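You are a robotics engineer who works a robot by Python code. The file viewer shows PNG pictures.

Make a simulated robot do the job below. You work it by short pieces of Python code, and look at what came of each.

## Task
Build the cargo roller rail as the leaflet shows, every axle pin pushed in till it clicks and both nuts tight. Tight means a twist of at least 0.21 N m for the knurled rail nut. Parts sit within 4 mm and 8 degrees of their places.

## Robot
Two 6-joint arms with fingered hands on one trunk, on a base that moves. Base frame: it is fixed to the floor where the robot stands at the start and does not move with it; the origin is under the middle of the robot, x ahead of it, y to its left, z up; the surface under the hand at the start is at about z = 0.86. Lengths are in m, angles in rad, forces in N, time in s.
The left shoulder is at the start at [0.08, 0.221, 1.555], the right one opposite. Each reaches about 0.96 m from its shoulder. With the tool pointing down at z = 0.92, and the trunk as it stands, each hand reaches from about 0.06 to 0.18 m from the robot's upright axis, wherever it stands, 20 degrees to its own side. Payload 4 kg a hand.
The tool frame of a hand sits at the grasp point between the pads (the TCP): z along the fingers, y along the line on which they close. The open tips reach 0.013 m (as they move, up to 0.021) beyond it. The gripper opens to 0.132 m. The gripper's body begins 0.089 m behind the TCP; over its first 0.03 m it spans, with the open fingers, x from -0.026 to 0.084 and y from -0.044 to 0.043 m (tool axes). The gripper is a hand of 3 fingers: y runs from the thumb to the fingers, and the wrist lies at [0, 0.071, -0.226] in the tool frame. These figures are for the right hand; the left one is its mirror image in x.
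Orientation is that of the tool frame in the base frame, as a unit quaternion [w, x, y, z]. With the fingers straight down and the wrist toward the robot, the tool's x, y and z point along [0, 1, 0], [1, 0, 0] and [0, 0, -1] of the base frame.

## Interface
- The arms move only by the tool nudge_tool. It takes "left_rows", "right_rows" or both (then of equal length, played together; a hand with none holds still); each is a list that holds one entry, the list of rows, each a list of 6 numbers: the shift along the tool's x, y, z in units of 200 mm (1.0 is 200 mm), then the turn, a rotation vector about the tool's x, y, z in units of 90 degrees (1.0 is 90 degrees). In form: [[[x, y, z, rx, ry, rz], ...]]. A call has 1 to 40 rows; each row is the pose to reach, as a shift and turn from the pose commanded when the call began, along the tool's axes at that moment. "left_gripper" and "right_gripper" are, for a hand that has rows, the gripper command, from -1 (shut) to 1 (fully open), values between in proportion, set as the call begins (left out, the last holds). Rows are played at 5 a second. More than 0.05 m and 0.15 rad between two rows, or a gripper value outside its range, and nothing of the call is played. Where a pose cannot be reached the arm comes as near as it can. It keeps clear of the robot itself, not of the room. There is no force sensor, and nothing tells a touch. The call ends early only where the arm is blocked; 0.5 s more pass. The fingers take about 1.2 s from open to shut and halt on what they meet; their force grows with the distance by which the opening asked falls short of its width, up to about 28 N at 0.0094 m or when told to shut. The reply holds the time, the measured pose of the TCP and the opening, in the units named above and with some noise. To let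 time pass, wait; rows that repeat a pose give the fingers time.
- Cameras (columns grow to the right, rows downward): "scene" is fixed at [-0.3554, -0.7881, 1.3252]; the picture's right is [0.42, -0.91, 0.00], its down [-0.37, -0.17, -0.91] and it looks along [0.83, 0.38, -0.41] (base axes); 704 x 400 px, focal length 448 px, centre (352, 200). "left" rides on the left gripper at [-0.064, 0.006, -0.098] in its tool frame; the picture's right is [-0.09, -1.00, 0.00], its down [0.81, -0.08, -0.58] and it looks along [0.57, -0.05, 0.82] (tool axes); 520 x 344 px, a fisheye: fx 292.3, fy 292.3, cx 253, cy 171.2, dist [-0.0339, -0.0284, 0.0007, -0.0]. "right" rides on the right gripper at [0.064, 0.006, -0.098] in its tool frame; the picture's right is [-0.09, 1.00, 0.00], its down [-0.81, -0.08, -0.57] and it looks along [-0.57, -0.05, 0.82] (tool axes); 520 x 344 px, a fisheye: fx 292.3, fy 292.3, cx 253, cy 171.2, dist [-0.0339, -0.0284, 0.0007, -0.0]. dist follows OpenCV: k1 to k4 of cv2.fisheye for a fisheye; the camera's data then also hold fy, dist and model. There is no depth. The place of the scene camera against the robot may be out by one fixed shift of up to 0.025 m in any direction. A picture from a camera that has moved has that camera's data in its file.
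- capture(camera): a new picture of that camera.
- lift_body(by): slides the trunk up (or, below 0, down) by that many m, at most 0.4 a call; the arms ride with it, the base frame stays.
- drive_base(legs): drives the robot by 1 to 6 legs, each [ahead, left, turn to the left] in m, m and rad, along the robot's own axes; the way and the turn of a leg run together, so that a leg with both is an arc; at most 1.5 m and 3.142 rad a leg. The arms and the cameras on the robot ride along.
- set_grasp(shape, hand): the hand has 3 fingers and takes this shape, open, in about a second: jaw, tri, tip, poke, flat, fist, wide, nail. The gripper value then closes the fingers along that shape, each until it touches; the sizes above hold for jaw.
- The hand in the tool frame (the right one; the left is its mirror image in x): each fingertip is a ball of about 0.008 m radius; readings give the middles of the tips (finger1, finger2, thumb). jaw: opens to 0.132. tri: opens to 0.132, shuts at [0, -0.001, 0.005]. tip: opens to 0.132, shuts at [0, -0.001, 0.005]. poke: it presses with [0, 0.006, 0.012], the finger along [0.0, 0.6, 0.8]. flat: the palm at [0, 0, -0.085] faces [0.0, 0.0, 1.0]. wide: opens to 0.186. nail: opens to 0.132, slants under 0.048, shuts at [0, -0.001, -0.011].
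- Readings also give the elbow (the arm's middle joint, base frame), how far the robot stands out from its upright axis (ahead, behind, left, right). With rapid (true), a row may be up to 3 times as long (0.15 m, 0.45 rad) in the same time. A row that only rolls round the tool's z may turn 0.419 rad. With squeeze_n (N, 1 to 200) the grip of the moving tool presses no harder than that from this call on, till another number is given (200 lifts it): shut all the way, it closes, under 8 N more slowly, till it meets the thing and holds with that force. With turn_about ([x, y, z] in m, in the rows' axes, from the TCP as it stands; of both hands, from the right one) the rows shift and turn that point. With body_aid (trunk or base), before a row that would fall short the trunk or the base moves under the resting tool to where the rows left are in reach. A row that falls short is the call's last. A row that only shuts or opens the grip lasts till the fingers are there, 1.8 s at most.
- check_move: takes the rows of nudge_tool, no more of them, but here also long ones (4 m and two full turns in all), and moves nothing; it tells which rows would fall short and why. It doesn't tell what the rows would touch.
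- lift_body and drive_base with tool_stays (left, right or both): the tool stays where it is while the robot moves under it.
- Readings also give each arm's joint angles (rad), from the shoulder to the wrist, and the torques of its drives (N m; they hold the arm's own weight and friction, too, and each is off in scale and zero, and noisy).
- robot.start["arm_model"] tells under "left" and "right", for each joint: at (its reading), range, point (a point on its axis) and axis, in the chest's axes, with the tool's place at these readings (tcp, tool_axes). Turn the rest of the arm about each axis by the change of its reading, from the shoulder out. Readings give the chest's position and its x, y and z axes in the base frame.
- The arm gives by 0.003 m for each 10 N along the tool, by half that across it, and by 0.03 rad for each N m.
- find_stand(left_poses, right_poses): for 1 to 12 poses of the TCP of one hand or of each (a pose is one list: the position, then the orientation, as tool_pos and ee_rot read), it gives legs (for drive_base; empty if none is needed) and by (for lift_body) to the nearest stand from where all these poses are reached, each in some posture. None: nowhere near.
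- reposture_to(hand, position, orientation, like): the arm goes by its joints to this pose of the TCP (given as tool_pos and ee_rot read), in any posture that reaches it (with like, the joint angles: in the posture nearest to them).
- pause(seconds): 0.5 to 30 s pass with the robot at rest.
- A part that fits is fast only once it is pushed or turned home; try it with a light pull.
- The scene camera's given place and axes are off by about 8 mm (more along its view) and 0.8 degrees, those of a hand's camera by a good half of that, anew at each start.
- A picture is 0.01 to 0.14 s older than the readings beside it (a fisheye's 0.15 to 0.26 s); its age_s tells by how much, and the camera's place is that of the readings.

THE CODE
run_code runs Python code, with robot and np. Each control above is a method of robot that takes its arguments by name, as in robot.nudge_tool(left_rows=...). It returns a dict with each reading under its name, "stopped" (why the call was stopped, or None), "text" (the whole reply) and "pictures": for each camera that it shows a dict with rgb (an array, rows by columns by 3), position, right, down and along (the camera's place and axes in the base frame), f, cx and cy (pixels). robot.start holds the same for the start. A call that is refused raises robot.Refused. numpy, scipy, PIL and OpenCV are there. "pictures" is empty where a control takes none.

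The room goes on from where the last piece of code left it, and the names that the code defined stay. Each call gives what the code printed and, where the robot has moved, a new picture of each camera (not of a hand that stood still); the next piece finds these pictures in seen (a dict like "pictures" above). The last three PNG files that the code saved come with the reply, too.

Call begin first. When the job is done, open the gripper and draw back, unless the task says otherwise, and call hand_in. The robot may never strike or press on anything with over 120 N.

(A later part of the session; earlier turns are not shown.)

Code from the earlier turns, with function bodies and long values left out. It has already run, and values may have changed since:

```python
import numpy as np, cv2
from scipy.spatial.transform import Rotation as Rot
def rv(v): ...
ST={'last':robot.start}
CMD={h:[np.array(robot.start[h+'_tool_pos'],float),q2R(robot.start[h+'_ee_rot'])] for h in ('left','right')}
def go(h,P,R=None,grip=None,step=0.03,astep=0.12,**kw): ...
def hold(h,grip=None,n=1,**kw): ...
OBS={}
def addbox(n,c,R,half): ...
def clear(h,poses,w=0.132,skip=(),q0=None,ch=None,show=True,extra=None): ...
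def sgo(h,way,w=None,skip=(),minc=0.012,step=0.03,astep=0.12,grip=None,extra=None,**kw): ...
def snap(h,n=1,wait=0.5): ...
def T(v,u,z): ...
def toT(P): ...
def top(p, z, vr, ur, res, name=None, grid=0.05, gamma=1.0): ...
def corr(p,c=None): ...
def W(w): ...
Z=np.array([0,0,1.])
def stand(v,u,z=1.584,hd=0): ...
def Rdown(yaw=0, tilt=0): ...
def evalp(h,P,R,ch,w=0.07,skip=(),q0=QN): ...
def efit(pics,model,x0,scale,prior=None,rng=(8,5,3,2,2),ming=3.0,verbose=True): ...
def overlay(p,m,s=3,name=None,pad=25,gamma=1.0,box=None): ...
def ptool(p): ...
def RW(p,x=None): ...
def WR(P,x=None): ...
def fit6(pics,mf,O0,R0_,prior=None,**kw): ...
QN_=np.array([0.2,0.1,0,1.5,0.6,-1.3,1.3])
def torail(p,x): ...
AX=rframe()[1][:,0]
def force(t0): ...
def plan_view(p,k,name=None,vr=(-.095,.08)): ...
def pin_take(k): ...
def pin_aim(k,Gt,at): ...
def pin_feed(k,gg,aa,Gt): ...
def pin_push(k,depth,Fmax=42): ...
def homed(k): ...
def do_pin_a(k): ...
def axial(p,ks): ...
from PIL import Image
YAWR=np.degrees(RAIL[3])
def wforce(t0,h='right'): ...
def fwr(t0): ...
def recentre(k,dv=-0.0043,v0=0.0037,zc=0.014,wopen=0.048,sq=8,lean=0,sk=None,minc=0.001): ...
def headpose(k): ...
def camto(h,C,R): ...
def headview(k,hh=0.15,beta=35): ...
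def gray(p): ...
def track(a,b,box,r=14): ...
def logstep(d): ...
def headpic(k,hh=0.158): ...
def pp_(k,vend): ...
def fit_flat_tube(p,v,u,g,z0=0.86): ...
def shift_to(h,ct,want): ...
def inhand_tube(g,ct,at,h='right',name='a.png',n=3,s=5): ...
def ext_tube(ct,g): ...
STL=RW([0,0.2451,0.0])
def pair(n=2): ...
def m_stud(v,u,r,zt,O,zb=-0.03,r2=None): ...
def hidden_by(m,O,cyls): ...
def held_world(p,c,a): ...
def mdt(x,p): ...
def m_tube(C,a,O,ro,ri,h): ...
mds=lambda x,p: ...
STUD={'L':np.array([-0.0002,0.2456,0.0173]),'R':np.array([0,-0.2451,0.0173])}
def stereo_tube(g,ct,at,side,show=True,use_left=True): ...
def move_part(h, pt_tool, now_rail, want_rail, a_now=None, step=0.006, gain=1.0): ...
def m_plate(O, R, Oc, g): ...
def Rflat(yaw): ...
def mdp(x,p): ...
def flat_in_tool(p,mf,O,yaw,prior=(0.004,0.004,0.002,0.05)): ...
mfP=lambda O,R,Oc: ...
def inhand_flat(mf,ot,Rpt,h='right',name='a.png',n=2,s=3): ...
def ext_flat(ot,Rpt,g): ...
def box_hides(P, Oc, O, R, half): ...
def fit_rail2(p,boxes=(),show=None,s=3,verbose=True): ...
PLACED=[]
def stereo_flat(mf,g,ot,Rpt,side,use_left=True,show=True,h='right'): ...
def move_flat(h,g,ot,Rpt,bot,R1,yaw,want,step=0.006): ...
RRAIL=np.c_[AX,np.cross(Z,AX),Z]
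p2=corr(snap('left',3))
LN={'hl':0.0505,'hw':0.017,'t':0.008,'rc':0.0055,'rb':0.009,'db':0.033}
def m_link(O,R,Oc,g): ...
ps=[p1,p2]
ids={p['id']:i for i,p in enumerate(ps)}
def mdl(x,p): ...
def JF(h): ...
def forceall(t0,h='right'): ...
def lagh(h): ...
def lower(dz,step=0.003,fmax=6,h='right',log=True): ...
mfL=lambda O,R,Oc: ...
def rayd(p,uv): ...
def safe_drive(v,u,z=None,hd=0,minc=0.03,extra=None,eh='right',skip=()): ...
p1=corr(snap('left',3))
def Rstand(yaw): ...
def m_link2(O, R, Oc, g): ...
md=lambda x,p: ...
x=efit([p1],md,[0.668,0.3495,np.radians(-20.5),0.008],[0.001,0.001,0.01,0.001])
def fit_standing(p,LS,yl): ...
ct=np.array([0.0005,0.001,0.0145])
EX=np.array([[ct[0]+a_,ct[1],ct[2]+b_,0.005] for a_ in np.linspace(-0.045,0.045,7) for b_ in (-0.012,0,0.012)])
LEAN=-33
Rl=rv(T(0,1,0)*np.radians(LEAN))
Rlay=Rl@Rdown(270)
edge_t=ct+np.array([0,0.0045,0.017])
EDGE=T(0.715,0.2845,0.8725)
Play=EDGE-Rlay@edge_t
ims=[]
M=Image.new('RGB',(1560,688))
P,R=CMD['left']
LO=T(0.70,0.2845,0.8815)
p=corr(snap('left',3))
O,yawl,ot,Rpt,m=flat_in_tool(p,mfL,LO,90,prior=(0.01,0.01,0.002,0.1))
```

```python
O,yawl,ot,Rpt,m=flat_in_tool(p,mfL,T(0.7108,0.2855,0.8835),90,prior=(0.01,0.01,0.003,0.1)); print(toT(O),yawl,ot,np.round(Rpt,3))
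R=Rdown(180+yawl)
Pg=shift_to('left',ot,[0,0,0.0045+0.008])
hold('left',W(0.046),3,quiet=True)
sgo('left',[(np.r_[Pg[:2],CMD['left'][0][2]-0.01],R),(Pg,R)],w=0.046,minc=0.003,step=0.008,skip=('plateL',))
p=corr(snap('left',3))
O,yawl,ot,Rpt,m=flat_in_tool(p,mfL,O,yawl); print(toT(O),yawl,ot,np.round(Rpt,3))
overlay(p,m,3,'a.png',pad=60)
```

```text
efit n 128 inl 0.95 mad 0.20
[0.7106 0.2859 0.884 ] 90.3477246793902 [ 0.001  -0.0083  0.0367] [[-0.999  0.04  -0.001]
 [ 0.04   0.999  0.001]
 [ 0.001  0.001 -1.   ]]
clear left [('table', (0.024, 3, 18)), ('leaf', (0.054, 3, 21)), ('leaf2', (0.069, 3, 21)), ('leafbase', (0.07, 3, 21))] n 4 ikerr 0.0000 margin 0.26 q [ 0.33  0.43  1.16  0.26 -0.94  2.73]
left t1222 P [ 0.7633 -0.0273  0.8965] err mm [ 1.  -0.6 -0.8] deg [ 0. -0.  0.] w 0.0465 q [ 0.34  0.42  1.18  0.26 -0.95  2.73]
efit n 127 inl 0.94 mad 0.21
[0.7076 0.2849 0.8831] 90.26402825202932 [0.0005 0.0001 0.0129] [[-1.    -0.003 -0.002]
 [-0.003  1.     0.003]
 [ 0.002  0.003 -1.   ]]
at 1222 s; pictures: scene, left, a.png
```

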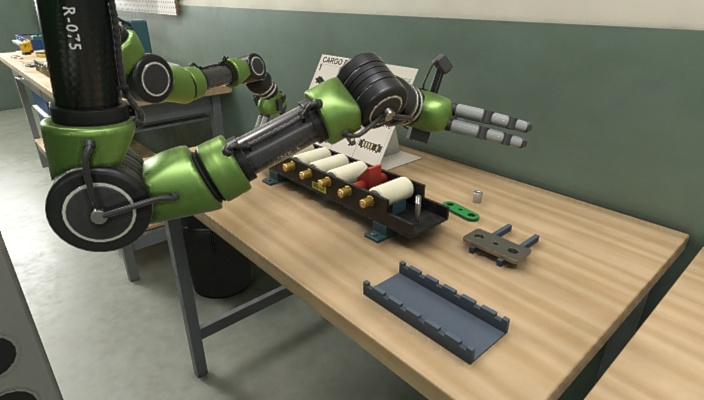

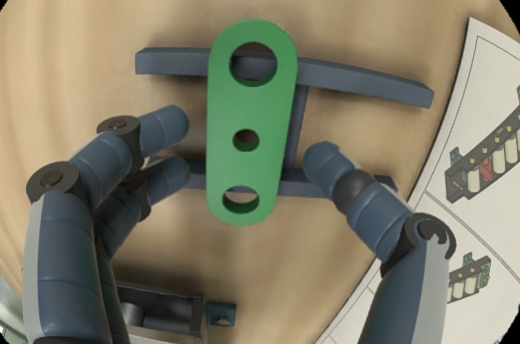

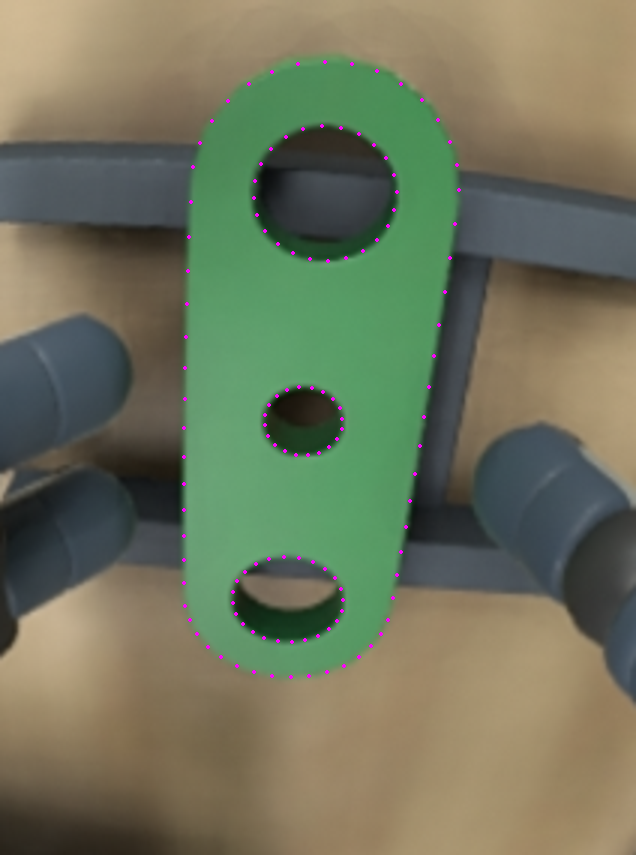

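```python
go('left',shift_to('left',ot,[0,0,0.0129]),quiet=True)
ok=lower(0.0121,step=0.004,fmax=5,h='left')
p=corr(snap('left',2))
O,yawl,ot,Rpt,m=flat_in_tool(p,mfL,O,yawl); print(ot)
hold('left',-1,5,squeeze_n=18,quiet=True)
print(ST['last']['left_grip_width'],ST['last']['left_fingertips'])
go('left',CMD['left'][0]+Z*0.01,step=0.004,quiet=True)
ot,Rpt=inhand_flat(mfL,ot,Rpt,h='left')
```

```text
3.0 [-0.7  0.   1.3] [-1.1 -0.3  1.5]
6.0 [-0.2  0.2 -0.8] [-0.2 -0.1  0.9]
9.1 [ 0.2  0.  -0.5] [-0.1  0.6  0.3]
12.1 [-0.3  0.4 -0.2] [-0.   0.5  1.9]
efit n 128 inl 0.94 mad 0.22
[-0.0007 -0.      0.0009]
0.031 [[-0.0112, 0.0226, 0.0049], [0.0118, 0.023, 0.0045], [0.0001, -0.0225, 0.0037]]
efit n 122 inl 0.93 mad 0.24
in tool [-0.8  0.4 -0.1] up [-0.   2.2] long x -57.3 w 0.031 pic 270
at 1230 s; pictures: scene, left, a.png
```

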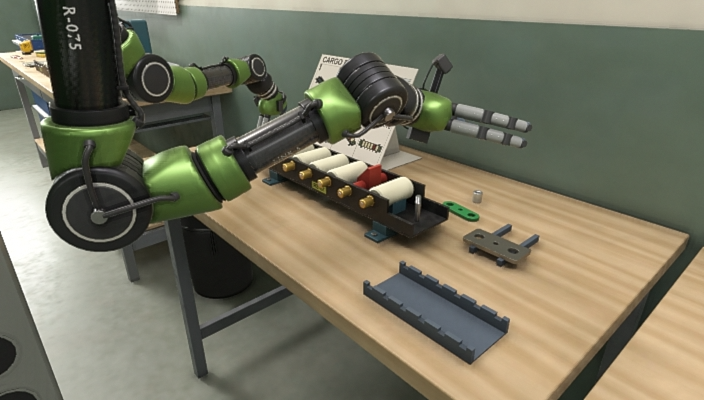

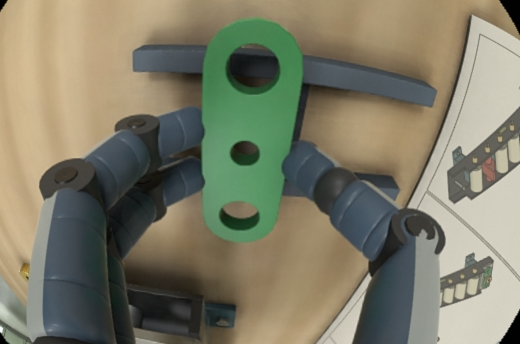

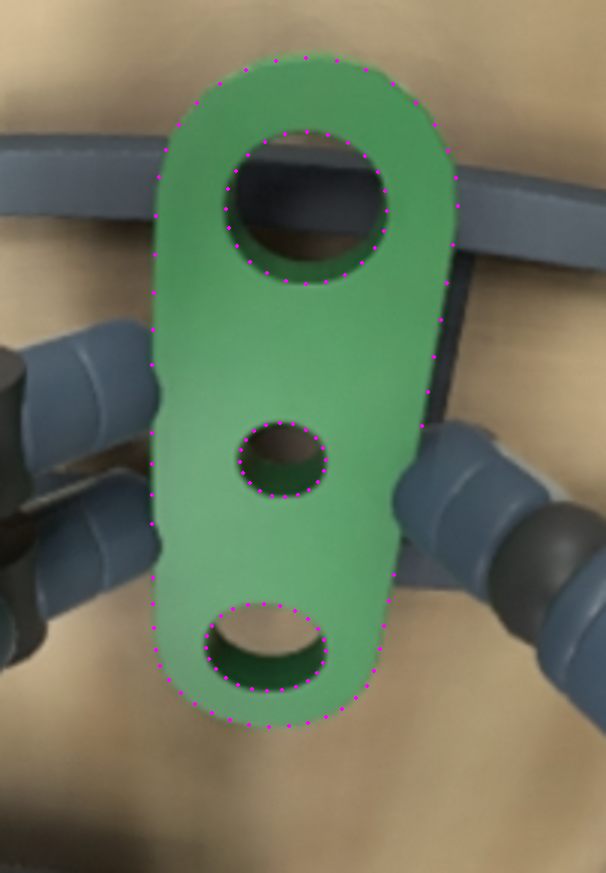

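```python
def held(h,lo,hi):
    w=ST['last'][h+'_grip_width']
    if not lo<w<hi: raise RuntimeError('grip width %.4f'%w)
EX=ext_flat(ot,Rpt,LN)
P,R=CMD['left']
sgo('left',[(P+Z*0.03,R),(T(0.69,0.27,0.935),Rdown(235))],w=0.034,extra=EX,step=0.015,astep=0.1,minc=0.004,quiet=True); held('left',0.026,0.036)
ot,Rpt=inhand_flat(mfL,ot,Rpt,h='left')
safe_drive(0.0,-0.05,1.5,extra=EX,eh='left',minc=0.02); held('left',0.026,0.036)
R=Rdown(180+YAWR); P=CMD['left'][0]; Pw=STL+Z*0.05
sgo('left',[(T(0.64,0.29,Pw[2]),Rdown(215)),(Pw,R)],w=0.034,extra=EX,step=0.015,astep=0.1,quiet=True); held('left',0.026,0.036)
ot,Rpt=inhand_flat(mfL,ot,Rpt,h='left')
def stereo_flat(mf,g,ot,Rpt,side,use_left=True,show=True,h='right',_f=stereo_flat):
    return _f(mf,g,ot,Rpt,side,use_left,show,h)
bot,R1,yaw,ot,Rpt=stereo_flat(mfL,LN,ot,Rpt,'L',use_left=False,h='left',show=False)
move_flat('left',LN,ot,Rpt,bot,R1,yaw,STUD['L']+[0,0,0.003])
bot,R1,yaw,ot,Rpt=stereo_flat(mfL,LN,ot,Rpt,'L',use_left=False,h='left')
```

```text
clear left [('plateL', (0.022, 0, 18)), ('table', (0.037, 0, 18)), ('bwl', (0.048, 7, 35)), ('plL', (0.053, 8, 35))] n 9 ikerr 0.0000 margin 0.24 q [ 0.39  0.44  1.25  0.59 -1.32  2.11]
efit n 122 inl 0.90 mad 0.32
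in tool [-0.5 -0.3  0.2] up [0.6 0.4] long x -57.3 w 0.0307 pic 271
drive clearance 0.045
base [ 0.001 -0.048 -0.035  1.499] R [ 0.5636 -0.4308  1.1382] L [0.6339 0.3338 0.9562]
clear left [('studL', (0.017, 11, 18)), ('fw', (0.031, 13, 35)), ('bw', (0.031, 13, 59)), ('R0', (0.035, 13, 18))] n 14 ikerr 0.0000 margin 0.26 q [ 0.07  0.49  1.25  0.71 -1.75  1.62]
efit n 122 inl 0.91 mad 0.26
in tool [-0.6 -0.4  0.1] up [1.  0.8] long x -57.3 w 0.0307 pic 272
efit n 89 inl 0.87 mad 0.34
rail seen - model [ 0.1 -0.9 -0.1  1.2]
1 cam: bottom-stud [ 5.   0.1 24.1] tilt [-1.   0.5] yaw -0.2
efit n 77 inl 0.86 mad 0.28
rail seen - model [-0.8 -1.1 -1.4  0. ]
1 cam: bottom-stud [-0.2  0.6  3.6] tilt [-0.1 -0.1] yaw -0.1
at 1242 s; pictures: scene, right, left, a.png
```

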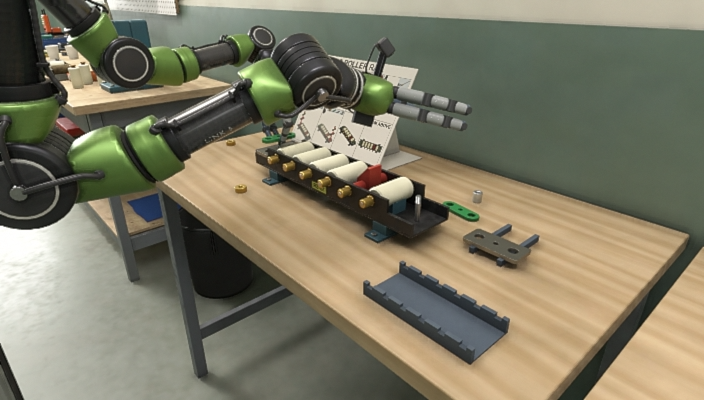

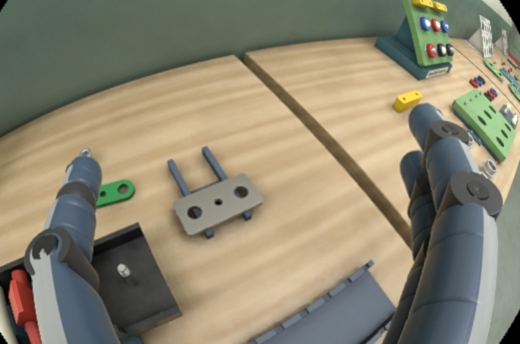

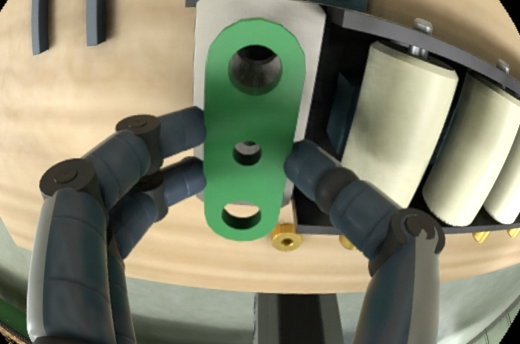

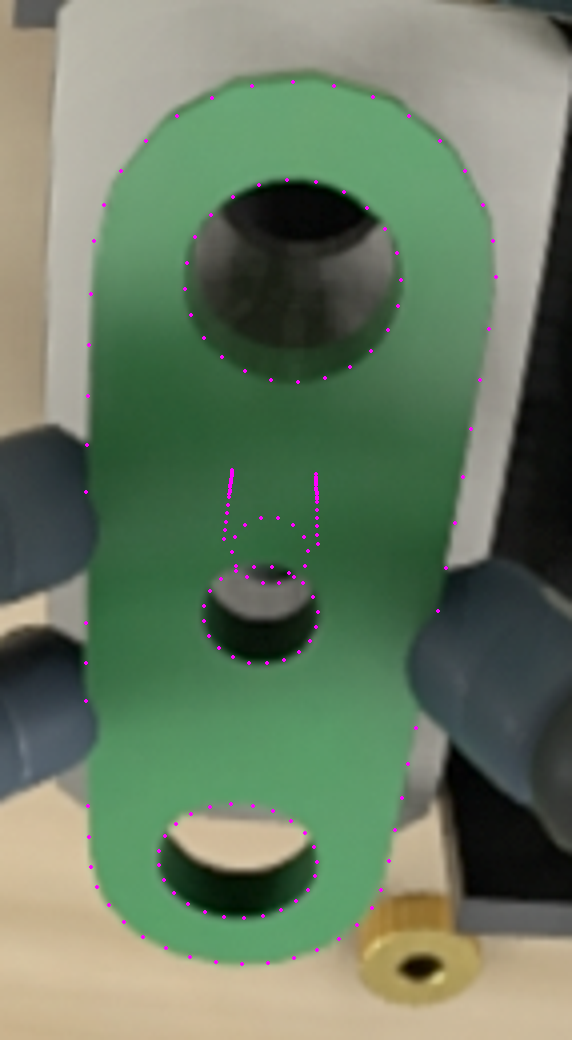

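```python
go('left',CMD['left'][0]+T(0.0001,-0.0008,0),quiet=True)
ok=lower(0.011,step=0.002,fmax=4,h='left')
bot,R1,yaw,ot2,Rpt2=stereo_flat(mfL,LN,ot,Rpt,'L',use_left=False,h='left')
print(ot,ot2)
P,R=CMD['left']; clear('left',[(P-Z*0.011,R)],0.04,skip=('studL',))
```

```text
1.8 [ 0.  -0.  -0.9] [-0.1 -0.7 -1.2]
3.7 [ 0.   0.1 -0.5] [-0.3 -0.6 -0.2]
5.5 [0.3 0.8 0.9] [-1.3 -0.8 -2.5]
7.3 [ 0.1  0.4 -0.3] [-0.4 -1.6 -1.4]
9.2 [ 0.6 -0.3 -0.1] [ 0.4 -0.1 -1.6]
11.0 [-0.3  0.2  0.2] [-2.5 -0.8 -1.7]
efit n 70 inl 0.91 mad 0.19
rail seen - model [-1.  -0.7 -0.2 -0.6]
1 cam: bottom-stud [ 0.3 -0.8 -8. ] tilt [ 0.7 -0.4] yaw 0.2
[-0.0006 -0.0004  0.    ] [-0.0007 -0.0006  0.    ]
clear left [('plL', (-0.002, 0, 18)), ('R0', (0.006, 0, 21)), ('V01', (0.014, 0, 18)), ('spL', (0.014, 0, 9))] n 1 ikerr 0.0000 margin 0.34 q [ 0.07  0.49  1.13  0.69 -1.67  1.56]
at 1246 s; pictures: scene, left, a.png
```

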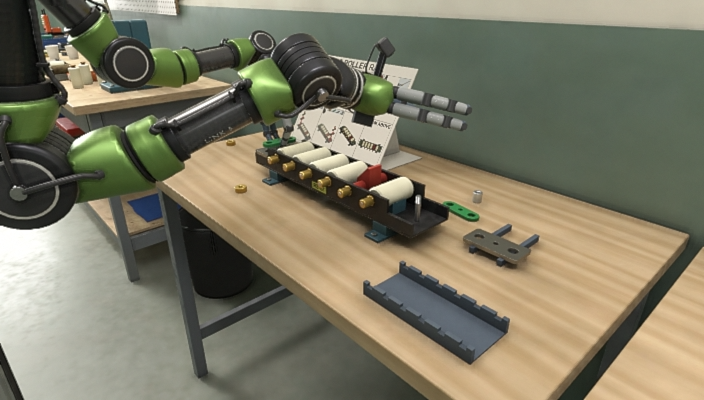

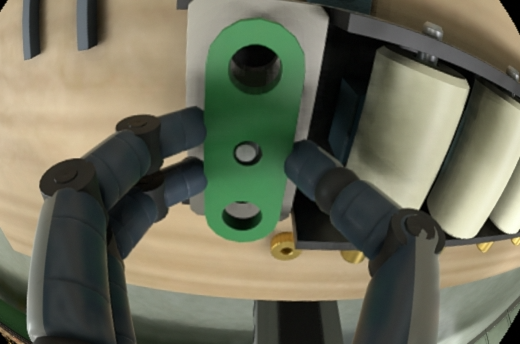

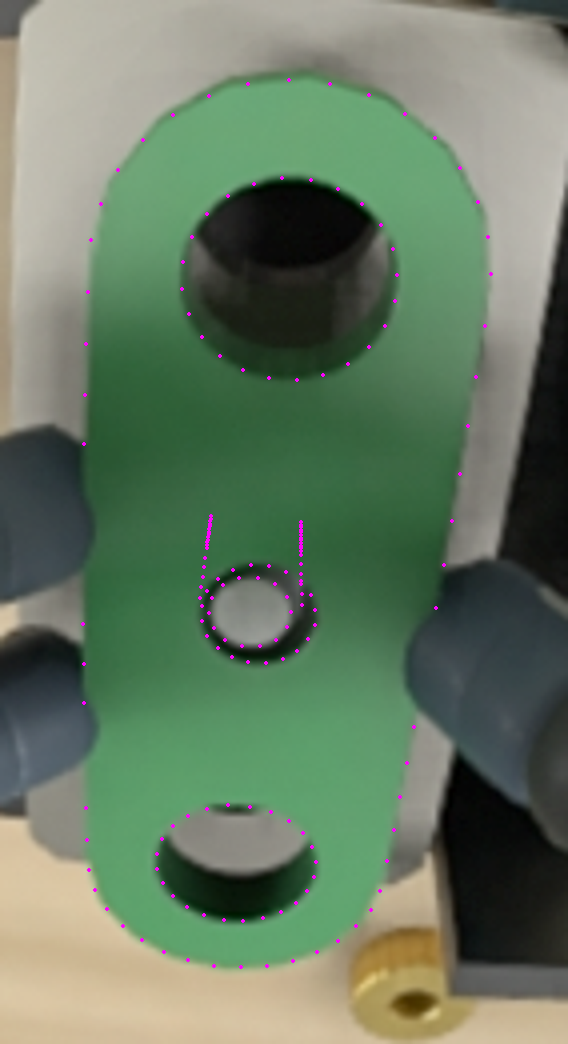

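```python
go('left',CMD['left'][0]+T(-0.0002,0.0006,0),quiet=True)
ok=lower(0.007,step=0.0035,fmax=4,h='left')
ok=lower(0.004,step=0.001,fmax=2.5,h='left')
bot,R1,yaw,ot2,Rpt2=stereo_flat(mfL,LN,ot,Rpt,'L',use_left=False,h='left',show=False)
go('left',CMD['left'][0]+Z*0.0007,quiet=True)
hold('left',None,1,squeeze_n=3,quiet=True)
hold('left',W(0.040),4,quiet=True)
go('left',CMD['left'][0]+Z*0.035,step=0.008,quiet=True)
hold('left',W(0.08),3,quiet=True)
def check_stack(h,side,name='a.png',link=True,yaw0=0):
    p=corr(snap(h,3)); s=STUD[side]
    pp=torail(p,fit_rail2(p,PLACED))
    out=[]
    Rg=rv(Z*np.radians(yaw0))@RRAIL
    r_=fit6([pp],mfL,RW([s[0],s[1],0.0044]),Rg,prior=(0.002,0.002,0.002,0.03,0.03,0.05))
    print('link top',np.round((WR(r_[0])-[s[0],s[1],0])*1000,1),np.round(np.degrees(Rot.from_matrix(RRAIL.T@r_[1]).as_rotvec()),1))
    lb=(r_[0]-Z*0.0045,r_[1],np.array([LN['hl'],LN['hw'],0.0045])+0.001)
    mfp2=lambda O,R,Oc: [(P,Tt,vis&~box_hides(P,Oc,*lb)) for P,Tt,vis in mfP(O,R,Oc)[:8]]
    r2=fit6([pp],mfp2,RW([s[0],s[1],-0.0046]),RRAIL,prior=(0.002,0.002,0.001,0.02,0.02,0.03))
    print('plate top',np.round((WR(r2[0])-[s[0],s[1],0])*1000,1),np.round(np.degrees(Rot.from_matrix(RRAIL.T@r2[1]).as_rotvec()),1))
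    overlay(pp,mfL(r_[0],r_[1],pp['position'])+mfp2(r2[0],r2[1],pp['position']),4,name,pad=20)
    return pp
pp=check_stack('left','L')
```

```text
3.5 [ 0.2 -0.4 -0.8] [ 0.4 -1.1 -2. ]
7.0 [ 0.  -0.4  0.2] [-1.  -1.2 -0.3]
1.0 [-0.   0.2 -0.2] [-0.7 -1.2 -1.4]
2.0 [ 0.2  0.  -1. ] [ 0.1 -0.2 -0.5]
3.0 [ 0.6  1.4 -1.5] [-0.  -0.4 -1.3]
4.0 [ 0.9  0.7 -4.5] [-0.1 -0.5 -2.2]
force!
efit n 68 inl 0.81 mad 0.33
rail seen - model [-0.5 -0.8  0.4 -0. ]
1 cam: bottom-stud [  0.1   0.1 -17.1] tilt [ 0.5 -0.4] yaw 0.2
efit n 97 inl 0.79 mad 0.34
rail seen - model [-1.1 -1.   0.1  0. ]
efit n 125 inl 0.85 mad 0.25
link top [0.2 0.4 5. ] [ 0.  -0.7 -1.2]
efit n 42 inl 0.83 mad 0.22
plate top [ 3.4  0.3 -2.6] [-0.8  2.3 -0.5]
at 1257 s; pictures: scene, left, a.png
```

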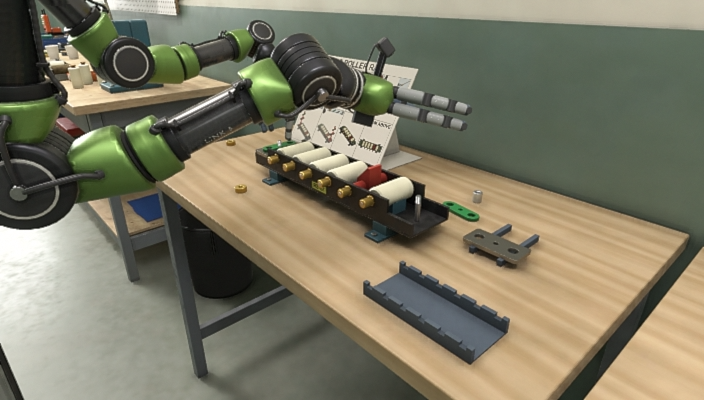

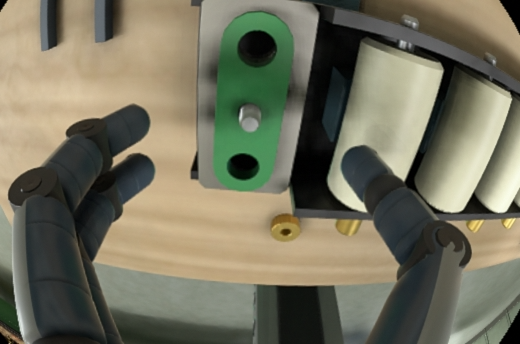

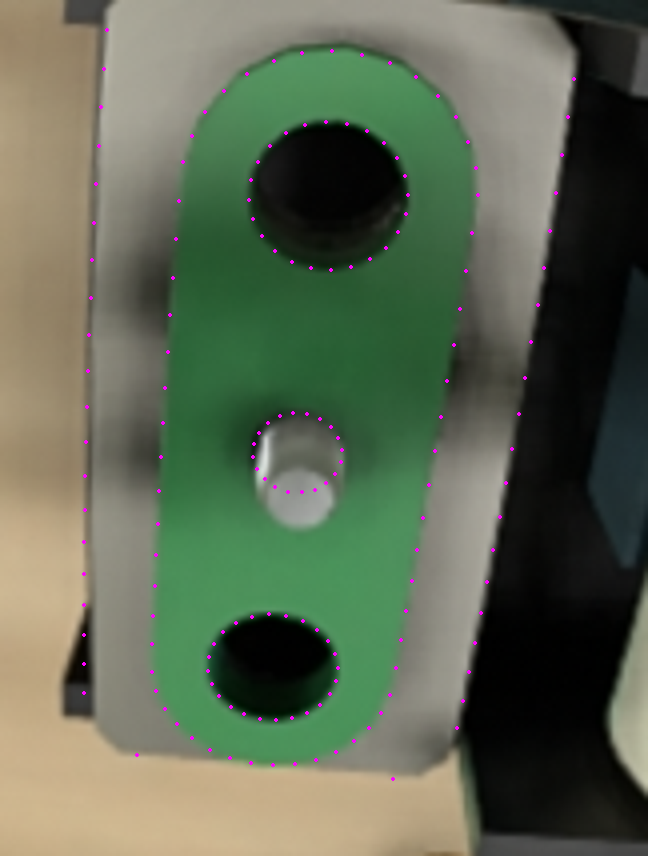

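```python
PLACED.append((RW([0,0.2453,0.0]),RRAIL,np.array([0.0505,0.017,0.0045])+0.001))
addbox('lkL',RW([0,0.2453,0.0]),RRAIL,np.array([0.0505,0.017,0.0045]))
go('left',CMD['left'][0]+Z*0.02,quiet=True)
N2=T(0.6439,0.4478,0.874)
for st in [(0.0,0.22,1.48),(0.0,0.26,1.5)]:
    print(st,[evalp('left',N2+Z*dz,Rdown(180),stand(*st),w=0.04,q0=QN_,skip=('nut2',)) for dz in (0.12,0.06,0.0)])
safe_drive(0.0,0.26,1.49)
R=Rdown(180)
sgo('left',[(N2+Z*0.05+T(-0.02,0,0),R)],w=0.08,minc=0.015)
p1=corr(snap('left',3))
sgo('left',[(N2+Z*0.012+T(0.015,0,0),R)],w=0.08,minc=0.008)
p2=corr(snap('left',3))
NT={'ro':0.0145,'ri':0.005,'h':0.014}
ps=[p1,p2]; ids={p['id']:i for i,p in enumerate(ps)}
def mdn(x,p):
    i=ids[p['id']]; return m_tube(T(x[0],x[1],0.86+x[2])+T(*x[5+3*i:8+3*i]),Z,p['position'],x[3],x[4],x[2])
x=efit(ps,mdn,np.r_[0.6439,0.4478,0.014,0.0145,0.005,np.zeros(6)],[0.001]*11,prior=[0.01,0.01,0.003,0.003,0.003]+[0.001]*6)
print(np.round(x*1000,1))
overlay(p1,mdn(x,p1),8,'a.png',pad=12);overlay(p2,mdn(x,p2),8,'b.png',pad=12)
```

```text
(0.0, 0.22, 1.48) [(array([ 0.13,  0.56,  1.22,  0.72, -1.82,  1.61]), np.float64(0.18), 0.121), (array([ 0.13,  0.56,  1.06,  0.7 , -1.69,  1.5 ]), np.float64(0.32), 0.06), (array([ 0.13,  0.6 ,  0.81,  0.69, -1.53,  1.36]), np.float64(0.47), 0.001)]
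(0.0, 0.26, 1.5) [(array([ 0.07,  0.54,  1.2 ,  0.71, -1.74,  1.63]), np.float64(0.26), 0.121), (array([ 0.07,  0.55,  1.01,  0.7 , -1.61,  1.52]), np.float64(0.4), 0.06), (array([ 0.07,  0.61,  0.73,  0.7 , -1.44,  1.37]), np.float64(0.57), 0.001)]
drive clearance 0.021
Traceback (most recent call last):
  File "code167", line 7, in <module>
    safe_drive(0.0,0.26,1.49)
    ~~~~~~~~~~^^^^^^^^^^^^^^^
  File "code153", line 15, in safe_drive
    if worst<minc: raise RuntimeError('drive too close')
                   ^^^^^^^^^^^^^^^^^^^^^^^^^^^^^^^^^^^^^
RuntimeError: drive too close
at 1258 s; pictures: scene, left
```

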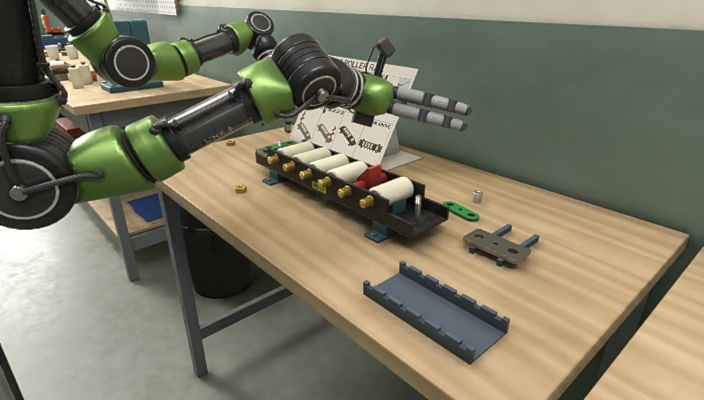

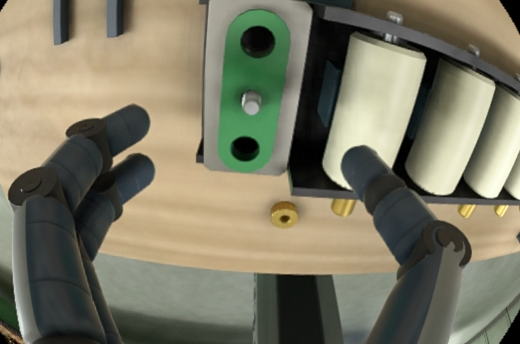

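```python
go('left',CMD['left'][0]+Z*0.025,quiet=True)
safe_drive(0.0,0.26,1.50)
R=Rdown(180)
sgo('left',[(N2+Z*0.05+T(-0.02,0,0),R)],w=0.08,minc=0.015)
p1=corr(snap('left',3))
sgo('left',[(N2+Z*0.012+T(0.015,0,0),R)],w=0.08,minc=0.008)
p2=corr(snap('left',3))
NT={'ro':0.0145,'ri':0.005,'h':0.014}
ps=[p1,p2]; ids={p['id']:i for i,p in enumerate(ps)}
def mdn(x,p):
    i=ids[p['id']]; return m_tube(T(x[0],x[1],0.86+x[2])+T(*x[5+3*i:8+3*i]),Z,p['position'],x[3],x[4],x[2])
x=efit(ps,mdn,np.r_[0.6439,0.4478,0.014,0.0145,0.005,np.zeros(6)],[0.001]*11,prior=[0.01,0.01,0.003,0.003,0.003]+[0.001]*6)
print(np.round(x*1000,1))
overlay(p1,mdn(x,p1),8,'a.png',pad=12);overlay(p2,mdn(x,p2),8,'b.png',pad=12)
```

```text
drive clearance 0.055
base [-0.     0.258 -0.035  1.498] R [ 0.5626 -0.1253  1.1378] L [0.6266 0.449  1.0211]
clear left [('nut2', (0.047, 3, 9)), ('table', (0.051, 3, 18)), ('plateL', (0.084, 3, 18)), ('leaf', (0.175, 3, 32))] n 4 ikerr 0.0000 margin 0.22 q [ 0.07  0.48  1.11  0.7  -1.63  1.52]
left t1263 P [0.7517 0.1581 0.9242] err mm [0.1 0.2 0.2] deg [-0.  -0.1  0. ] w 0.0788 q [ 0.07  0.46  1.13  0.7  -1.63  1.53]
clear left [('table', (0.013, 1, 18)), ('nut2', (0.026, 1, 0)), ('plateL', (0.069, 1, 21)), ('leaf', (0.132, 1, 32))] n 2 ikerr 0.0000 margin 0.46 q [ 0.07  0.66  0.69  0.7  -1.44  1.38]
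left t1265 P [0.7833 0.1432 0.8873] err mm [-0.3 -0.6  1.3] deg [0.  0.1 0. ] w 0.0788 q [ 0.07  0.63  0.74  0.7  -1.46  1.39]
efit n 212 inl 0.76 mad 0.35
[643.6 452.   12.7  14.7   5.5  -0.2   0.3   0.1   0.2  -0.3  -0.2]
at 1265 s; pictures: scene, right, left, a.png, b.png
```

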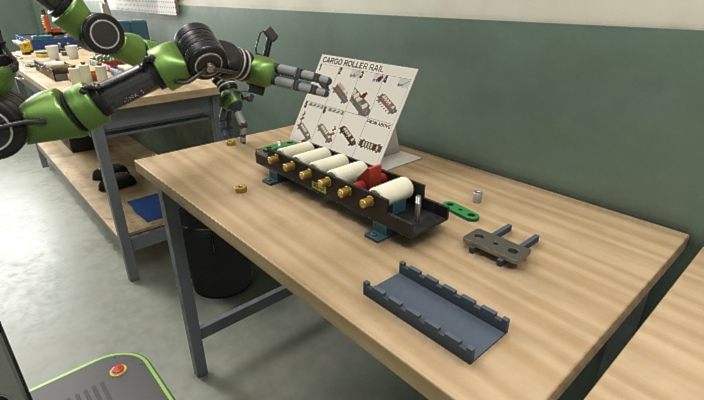

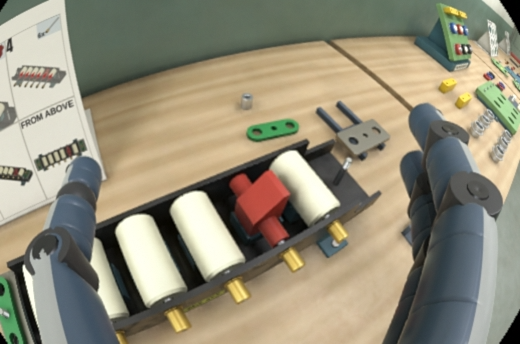

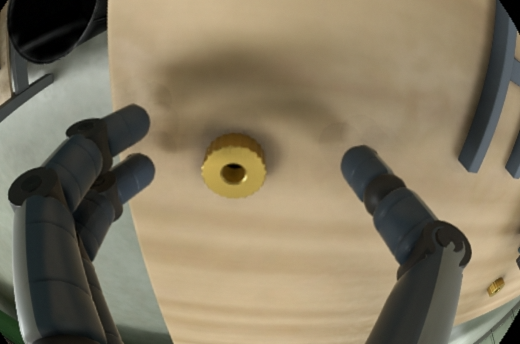

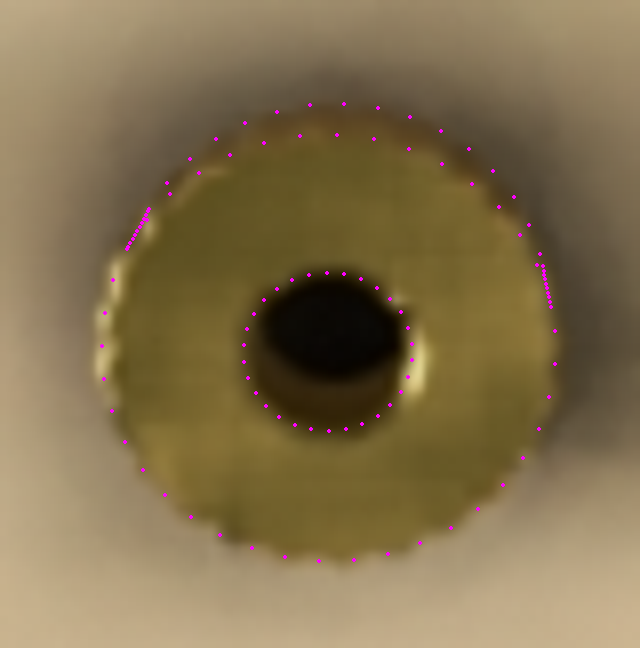

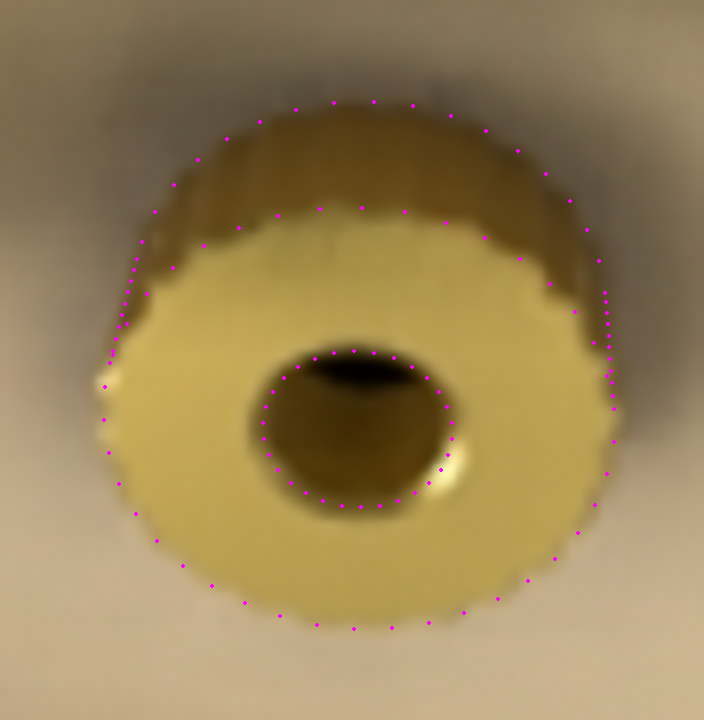

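```python
NT={'ro':0.0148,'ri':0.0057,'h':0.013}
C,m=fit_flat_tube(p2,0.6436,0.4518,NT)
Pt,Rt_=ptool(p2); ct=Rt_.T@(C-Pt); print(ct,toT(C))
Pg=shift_to('left',ct,[0,0.001,0.005])
R=rv(AX*np.radians(1.0))@Rdown(180)
hold('left',W(0.040),3,quiet=True)
sgo('left',[(np.r_[Pg[:2],CMD['left'][0][2]],R),(Pg,R)],w=0.040,minc=0.001,step=0.008,skip=('nut2',))
p3=corr(snap('left',2))
C,m=fit_flat_tube(p3,*toT(C)[:2],NT)
Pt,Rt_=ptool(p3); ct=Rt_.T@(C-Pt); print('top centre in tool',ct,toT(C))
go('left',shift_to('left',ct,[0,0.001,0.004]),quiet=True)
lower(0.005,step=0.0007,fmax=2.2,h='left')
p3=corr(snap('left',2))
C,m=fit_flat_tube(p3,*toT(C)[:2],NT)
Pt,Rt_=ptool(p3); ct=Rt_.T@(C-Pt); print('top centre in tool',ct,toT(C))
hold('left',-1,5,squeeze_n=16,quiet=True)
print(ST['last']['left_grip_width'],ST['last']['left_fingertips'])
go('left',CMD['left'][0]+Z*0.008,step=0.003,quiet=True)
ct,at,p=inhand_tube(NT,ct,np.array([0,0,-1.]),h='left')
```

```text
efit n 108 inl 0.76 mad 0.45
[0.0192 0.0044 0.0142] [0.6436 0.4517 0.8723]
clear left [('table', (0.003, 4, 18)), ('plateL', (0.08, 4, 24)), ('leaf', (0.137, 0, 32)), ('leaf2', (0.149, 0, 32))] n 5 ikerr 0.0000 margin 0.51 q [ 0.07  0.57  0.81  0.68 -1.47  1.4 ]
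left t1269 P [0.7688 0.1539 0.8763] err mm [ 1.4 -0.8 -0.5] deg [ 0.  -0.3  0. ] w 0.0404 q [ 0.07  0.55  0.85  0.68 -1.48  1.41]
efit n 103 inl 0.71 mad 0.46
top centre in tool [0.0001 0.0001 0.0052] [0.6433 0.453  0.8715]
0.6 [-0.1  0.1 -0. ] [ 0.5  0.4 -1.6]
1.2 [ 0.4 -0.5 -1.3] [-0.1  1.4  0.1]
1.9 [ 0.7  1.  -1.3] [-0.2  1.1 -0.4]
2.5 [ 0.6  1.1 -1.5] [-0.2  1.  -1. ]
3.1 [ 0.2  0.9 -5.1] [-0.3  1.1 -1.9]
force!
efit n 103 inl 0.71 mad 0.48
top centre in tool [-0.0002  0.0012  0.0031] [0.6423 0.4522 0.871 ]
0.0232 [[-0.0112, 0.0189, 0.005], [0.0123, 0.0138, 0.0051], [0.0, -0.0192, 0.0034]]
efit n 76 inl 0.71 mad 0.45
in tool [ 0.2 -0.5  2.9] tilt deg [-2.   1.7] pic 282
at 1276 s; pictures: scene, left, a.png
```

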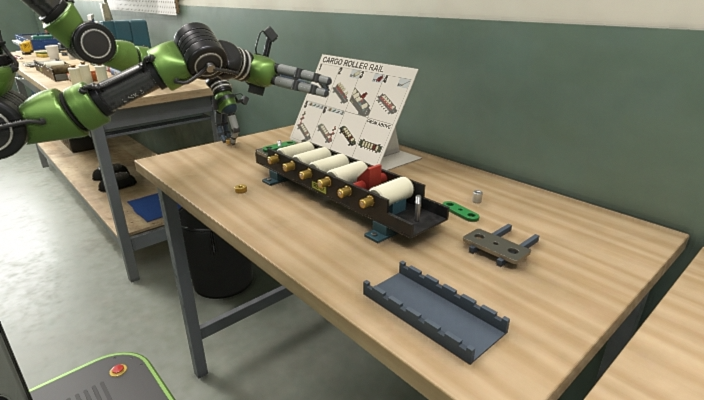

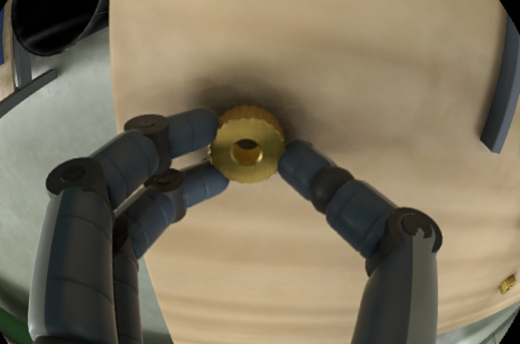

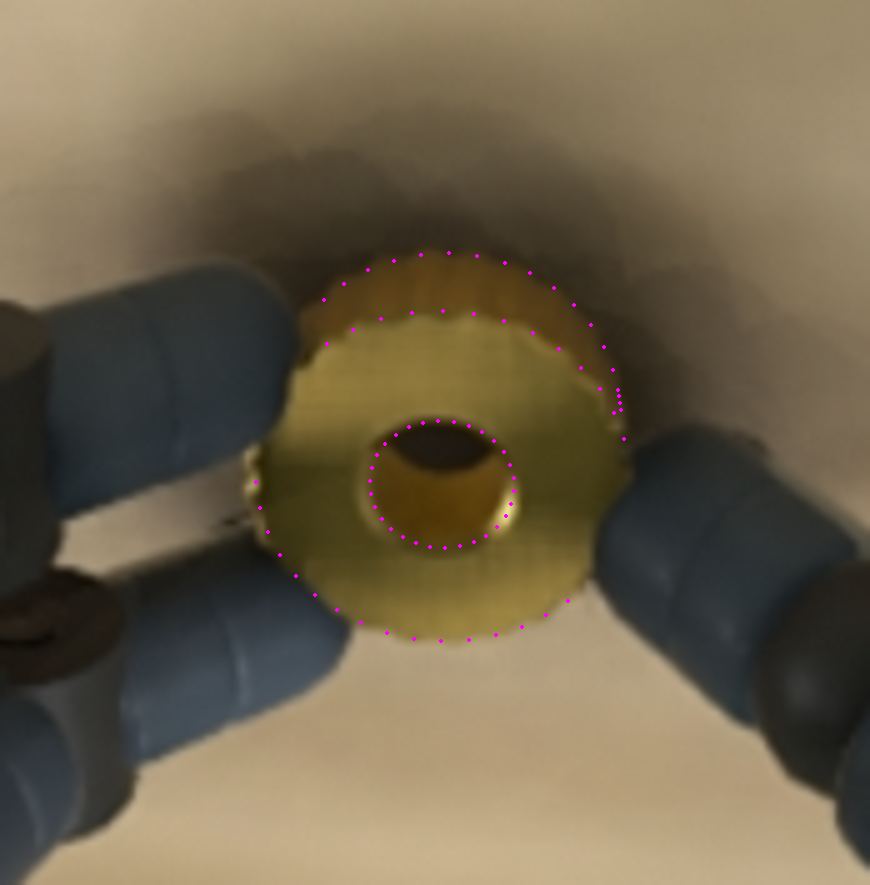

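```python
NT['h']=0.012
OBS.pop('nut2',None)
EX=np.array([[ct[0],ct[1],ct[2]+0.006,0.008]])
P,R=CMD['left']
sgo('left',[(P+Z*0.014,R),(T(0.685,0.3135,P[2]+0.014),R)],w=0.025,step=0.008,minc=0.003); held('left',0.018,0.03)
ct,at,p=inhand_tube(NT,ct,at,h='left')
top(p,0.8735,(0.64,0.76),(0.24,0.36),0.00015,'b.png',grid=0.005)
Cw,aw=held_world(p,ct,at); print(toT(Cw),toT(aw),ST['last']['left_fingertips'])
```

```text
clear left [('plateL', (0.006, 20, 18)), ('table', (0.014, 0, 18)), ('bwl', (0.08, 20, 24)), ('plL', (0.085, 20, 24))] n 21 ikerr 0.0023 margin 0.21 q [-0.16  0.9   0.24  0.75 -1.14  1.41]
left t1281 P [0.7541 0.0093 0.8932] err mm [ 0.8 -1.1 -1.2] deg [ 0.  -0.1  0. ] w 0.0233 q [-0.16  0.85  0.35  0.73 -1.18  1.45]
efit n 76 inl 0.78 mad 0.30
in tool [-0.2 -0.5  2.3] tilt deg [-1.8  1.4] pic 283
[0.6886 0.3135 0.8909] [0.0261 0.004  0.9997] [[-0.0112, 0.0189, 0.005], [0.0123, 0.0138, 0.0051], [0.0007, -0.0208, 0.0024]]
at 1282 s; pictures: scene, left, a.png, b.png
```

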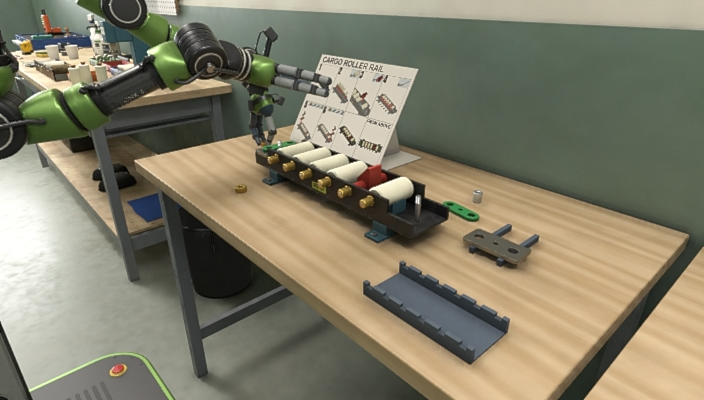

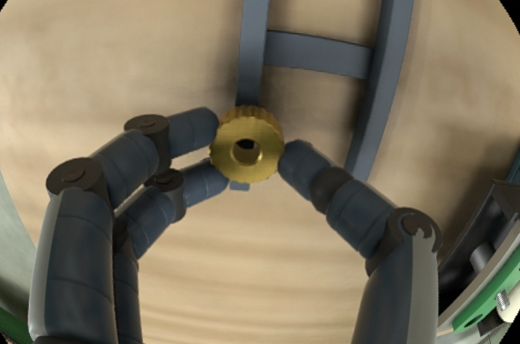

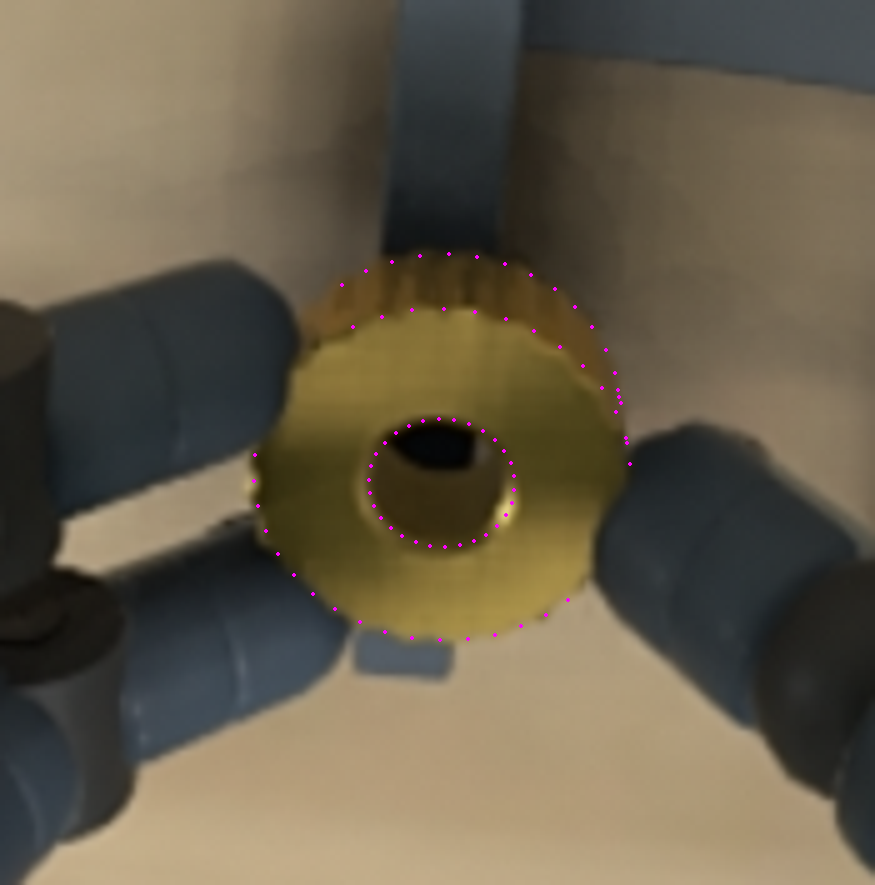

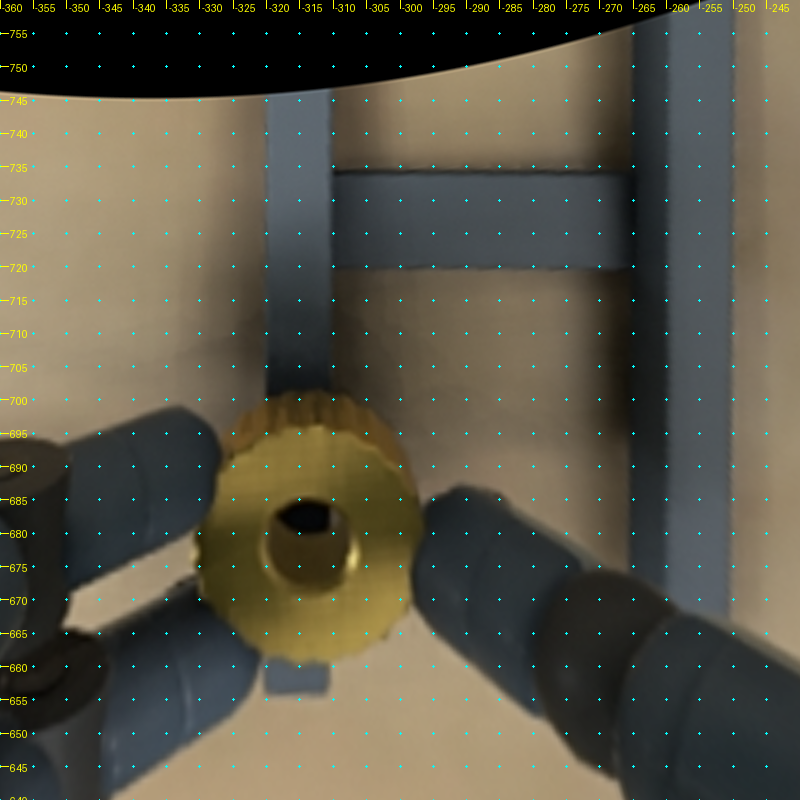

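```python
go('left',CMD['left'][0]+T(-0.012,0.0018,0),step=0.004,quiet=True)
lower(0.003,step=0.003,fmax=3,h='left')
lower(0.005,step=0.001,fmax=2.2,h='left')
go('left',CMD['left'][0]+Z*0.0005,quiet=True)
hold('left',None,1,squeeze_n=4,quiet=True)
hold('left',W(0.036),4,quiet=True)
ct,at,p=inhand_tube(NT,ct,at,h='left',name='b.png')
go('left',shift_to('left',ct,[0,0.0005,-0.0012]),step=0.002,quiet=True)
hold('left',-1,5,squeeze_n=18,quiet=True)
print(ST['last']['left_grip_width'],ST['last']['left_fingertips'])
go('left',CMD['left'][0]+Z*0.008,step=0.003,quiet=True)
ct,at,p=inhand_tube(NT,np.array([0,0.0005,-0.0012]),at,h='left')
```

```text
3.0 [ 0.1 -0.2 -0. ] [-0.9  0.4 -0.1]
1.0 [-0.1  0.2  0.4] [-1.4 -0.4 -0.1]
2.0 [-0.1 -0.5 -0.2] [-0.1 -0.3  0.3]
3.0 [-0.4  0.1 -0.2] [-0.2 -0.3 -0.8]
4.0 [ 0.1 -0.3 -0.9] [ 0.4  0.3 -0.9]
5.0 [-0.6  0.1 -3.5] [-1.1  0.7 -1.2]
force!
efit n 107 inl 0.68 mad 0.49
in tool [-0.9 -0.5  0.5] tilt deg [ 1.  -0.3] pic 284
0.0217 [[-0.012, 0.0206, 0.0051], [0.0119, 0.0139, 0.0048], [0.0006, -0.018, 0.0027]]
efit n 81 inl 0.68 mad 0.43
in tool [-1.7  1.3 -1.4] tilt deg [-1.6  2.4] pic 285
at 1296 s; pictures: scene, left, b.png, a.png
```

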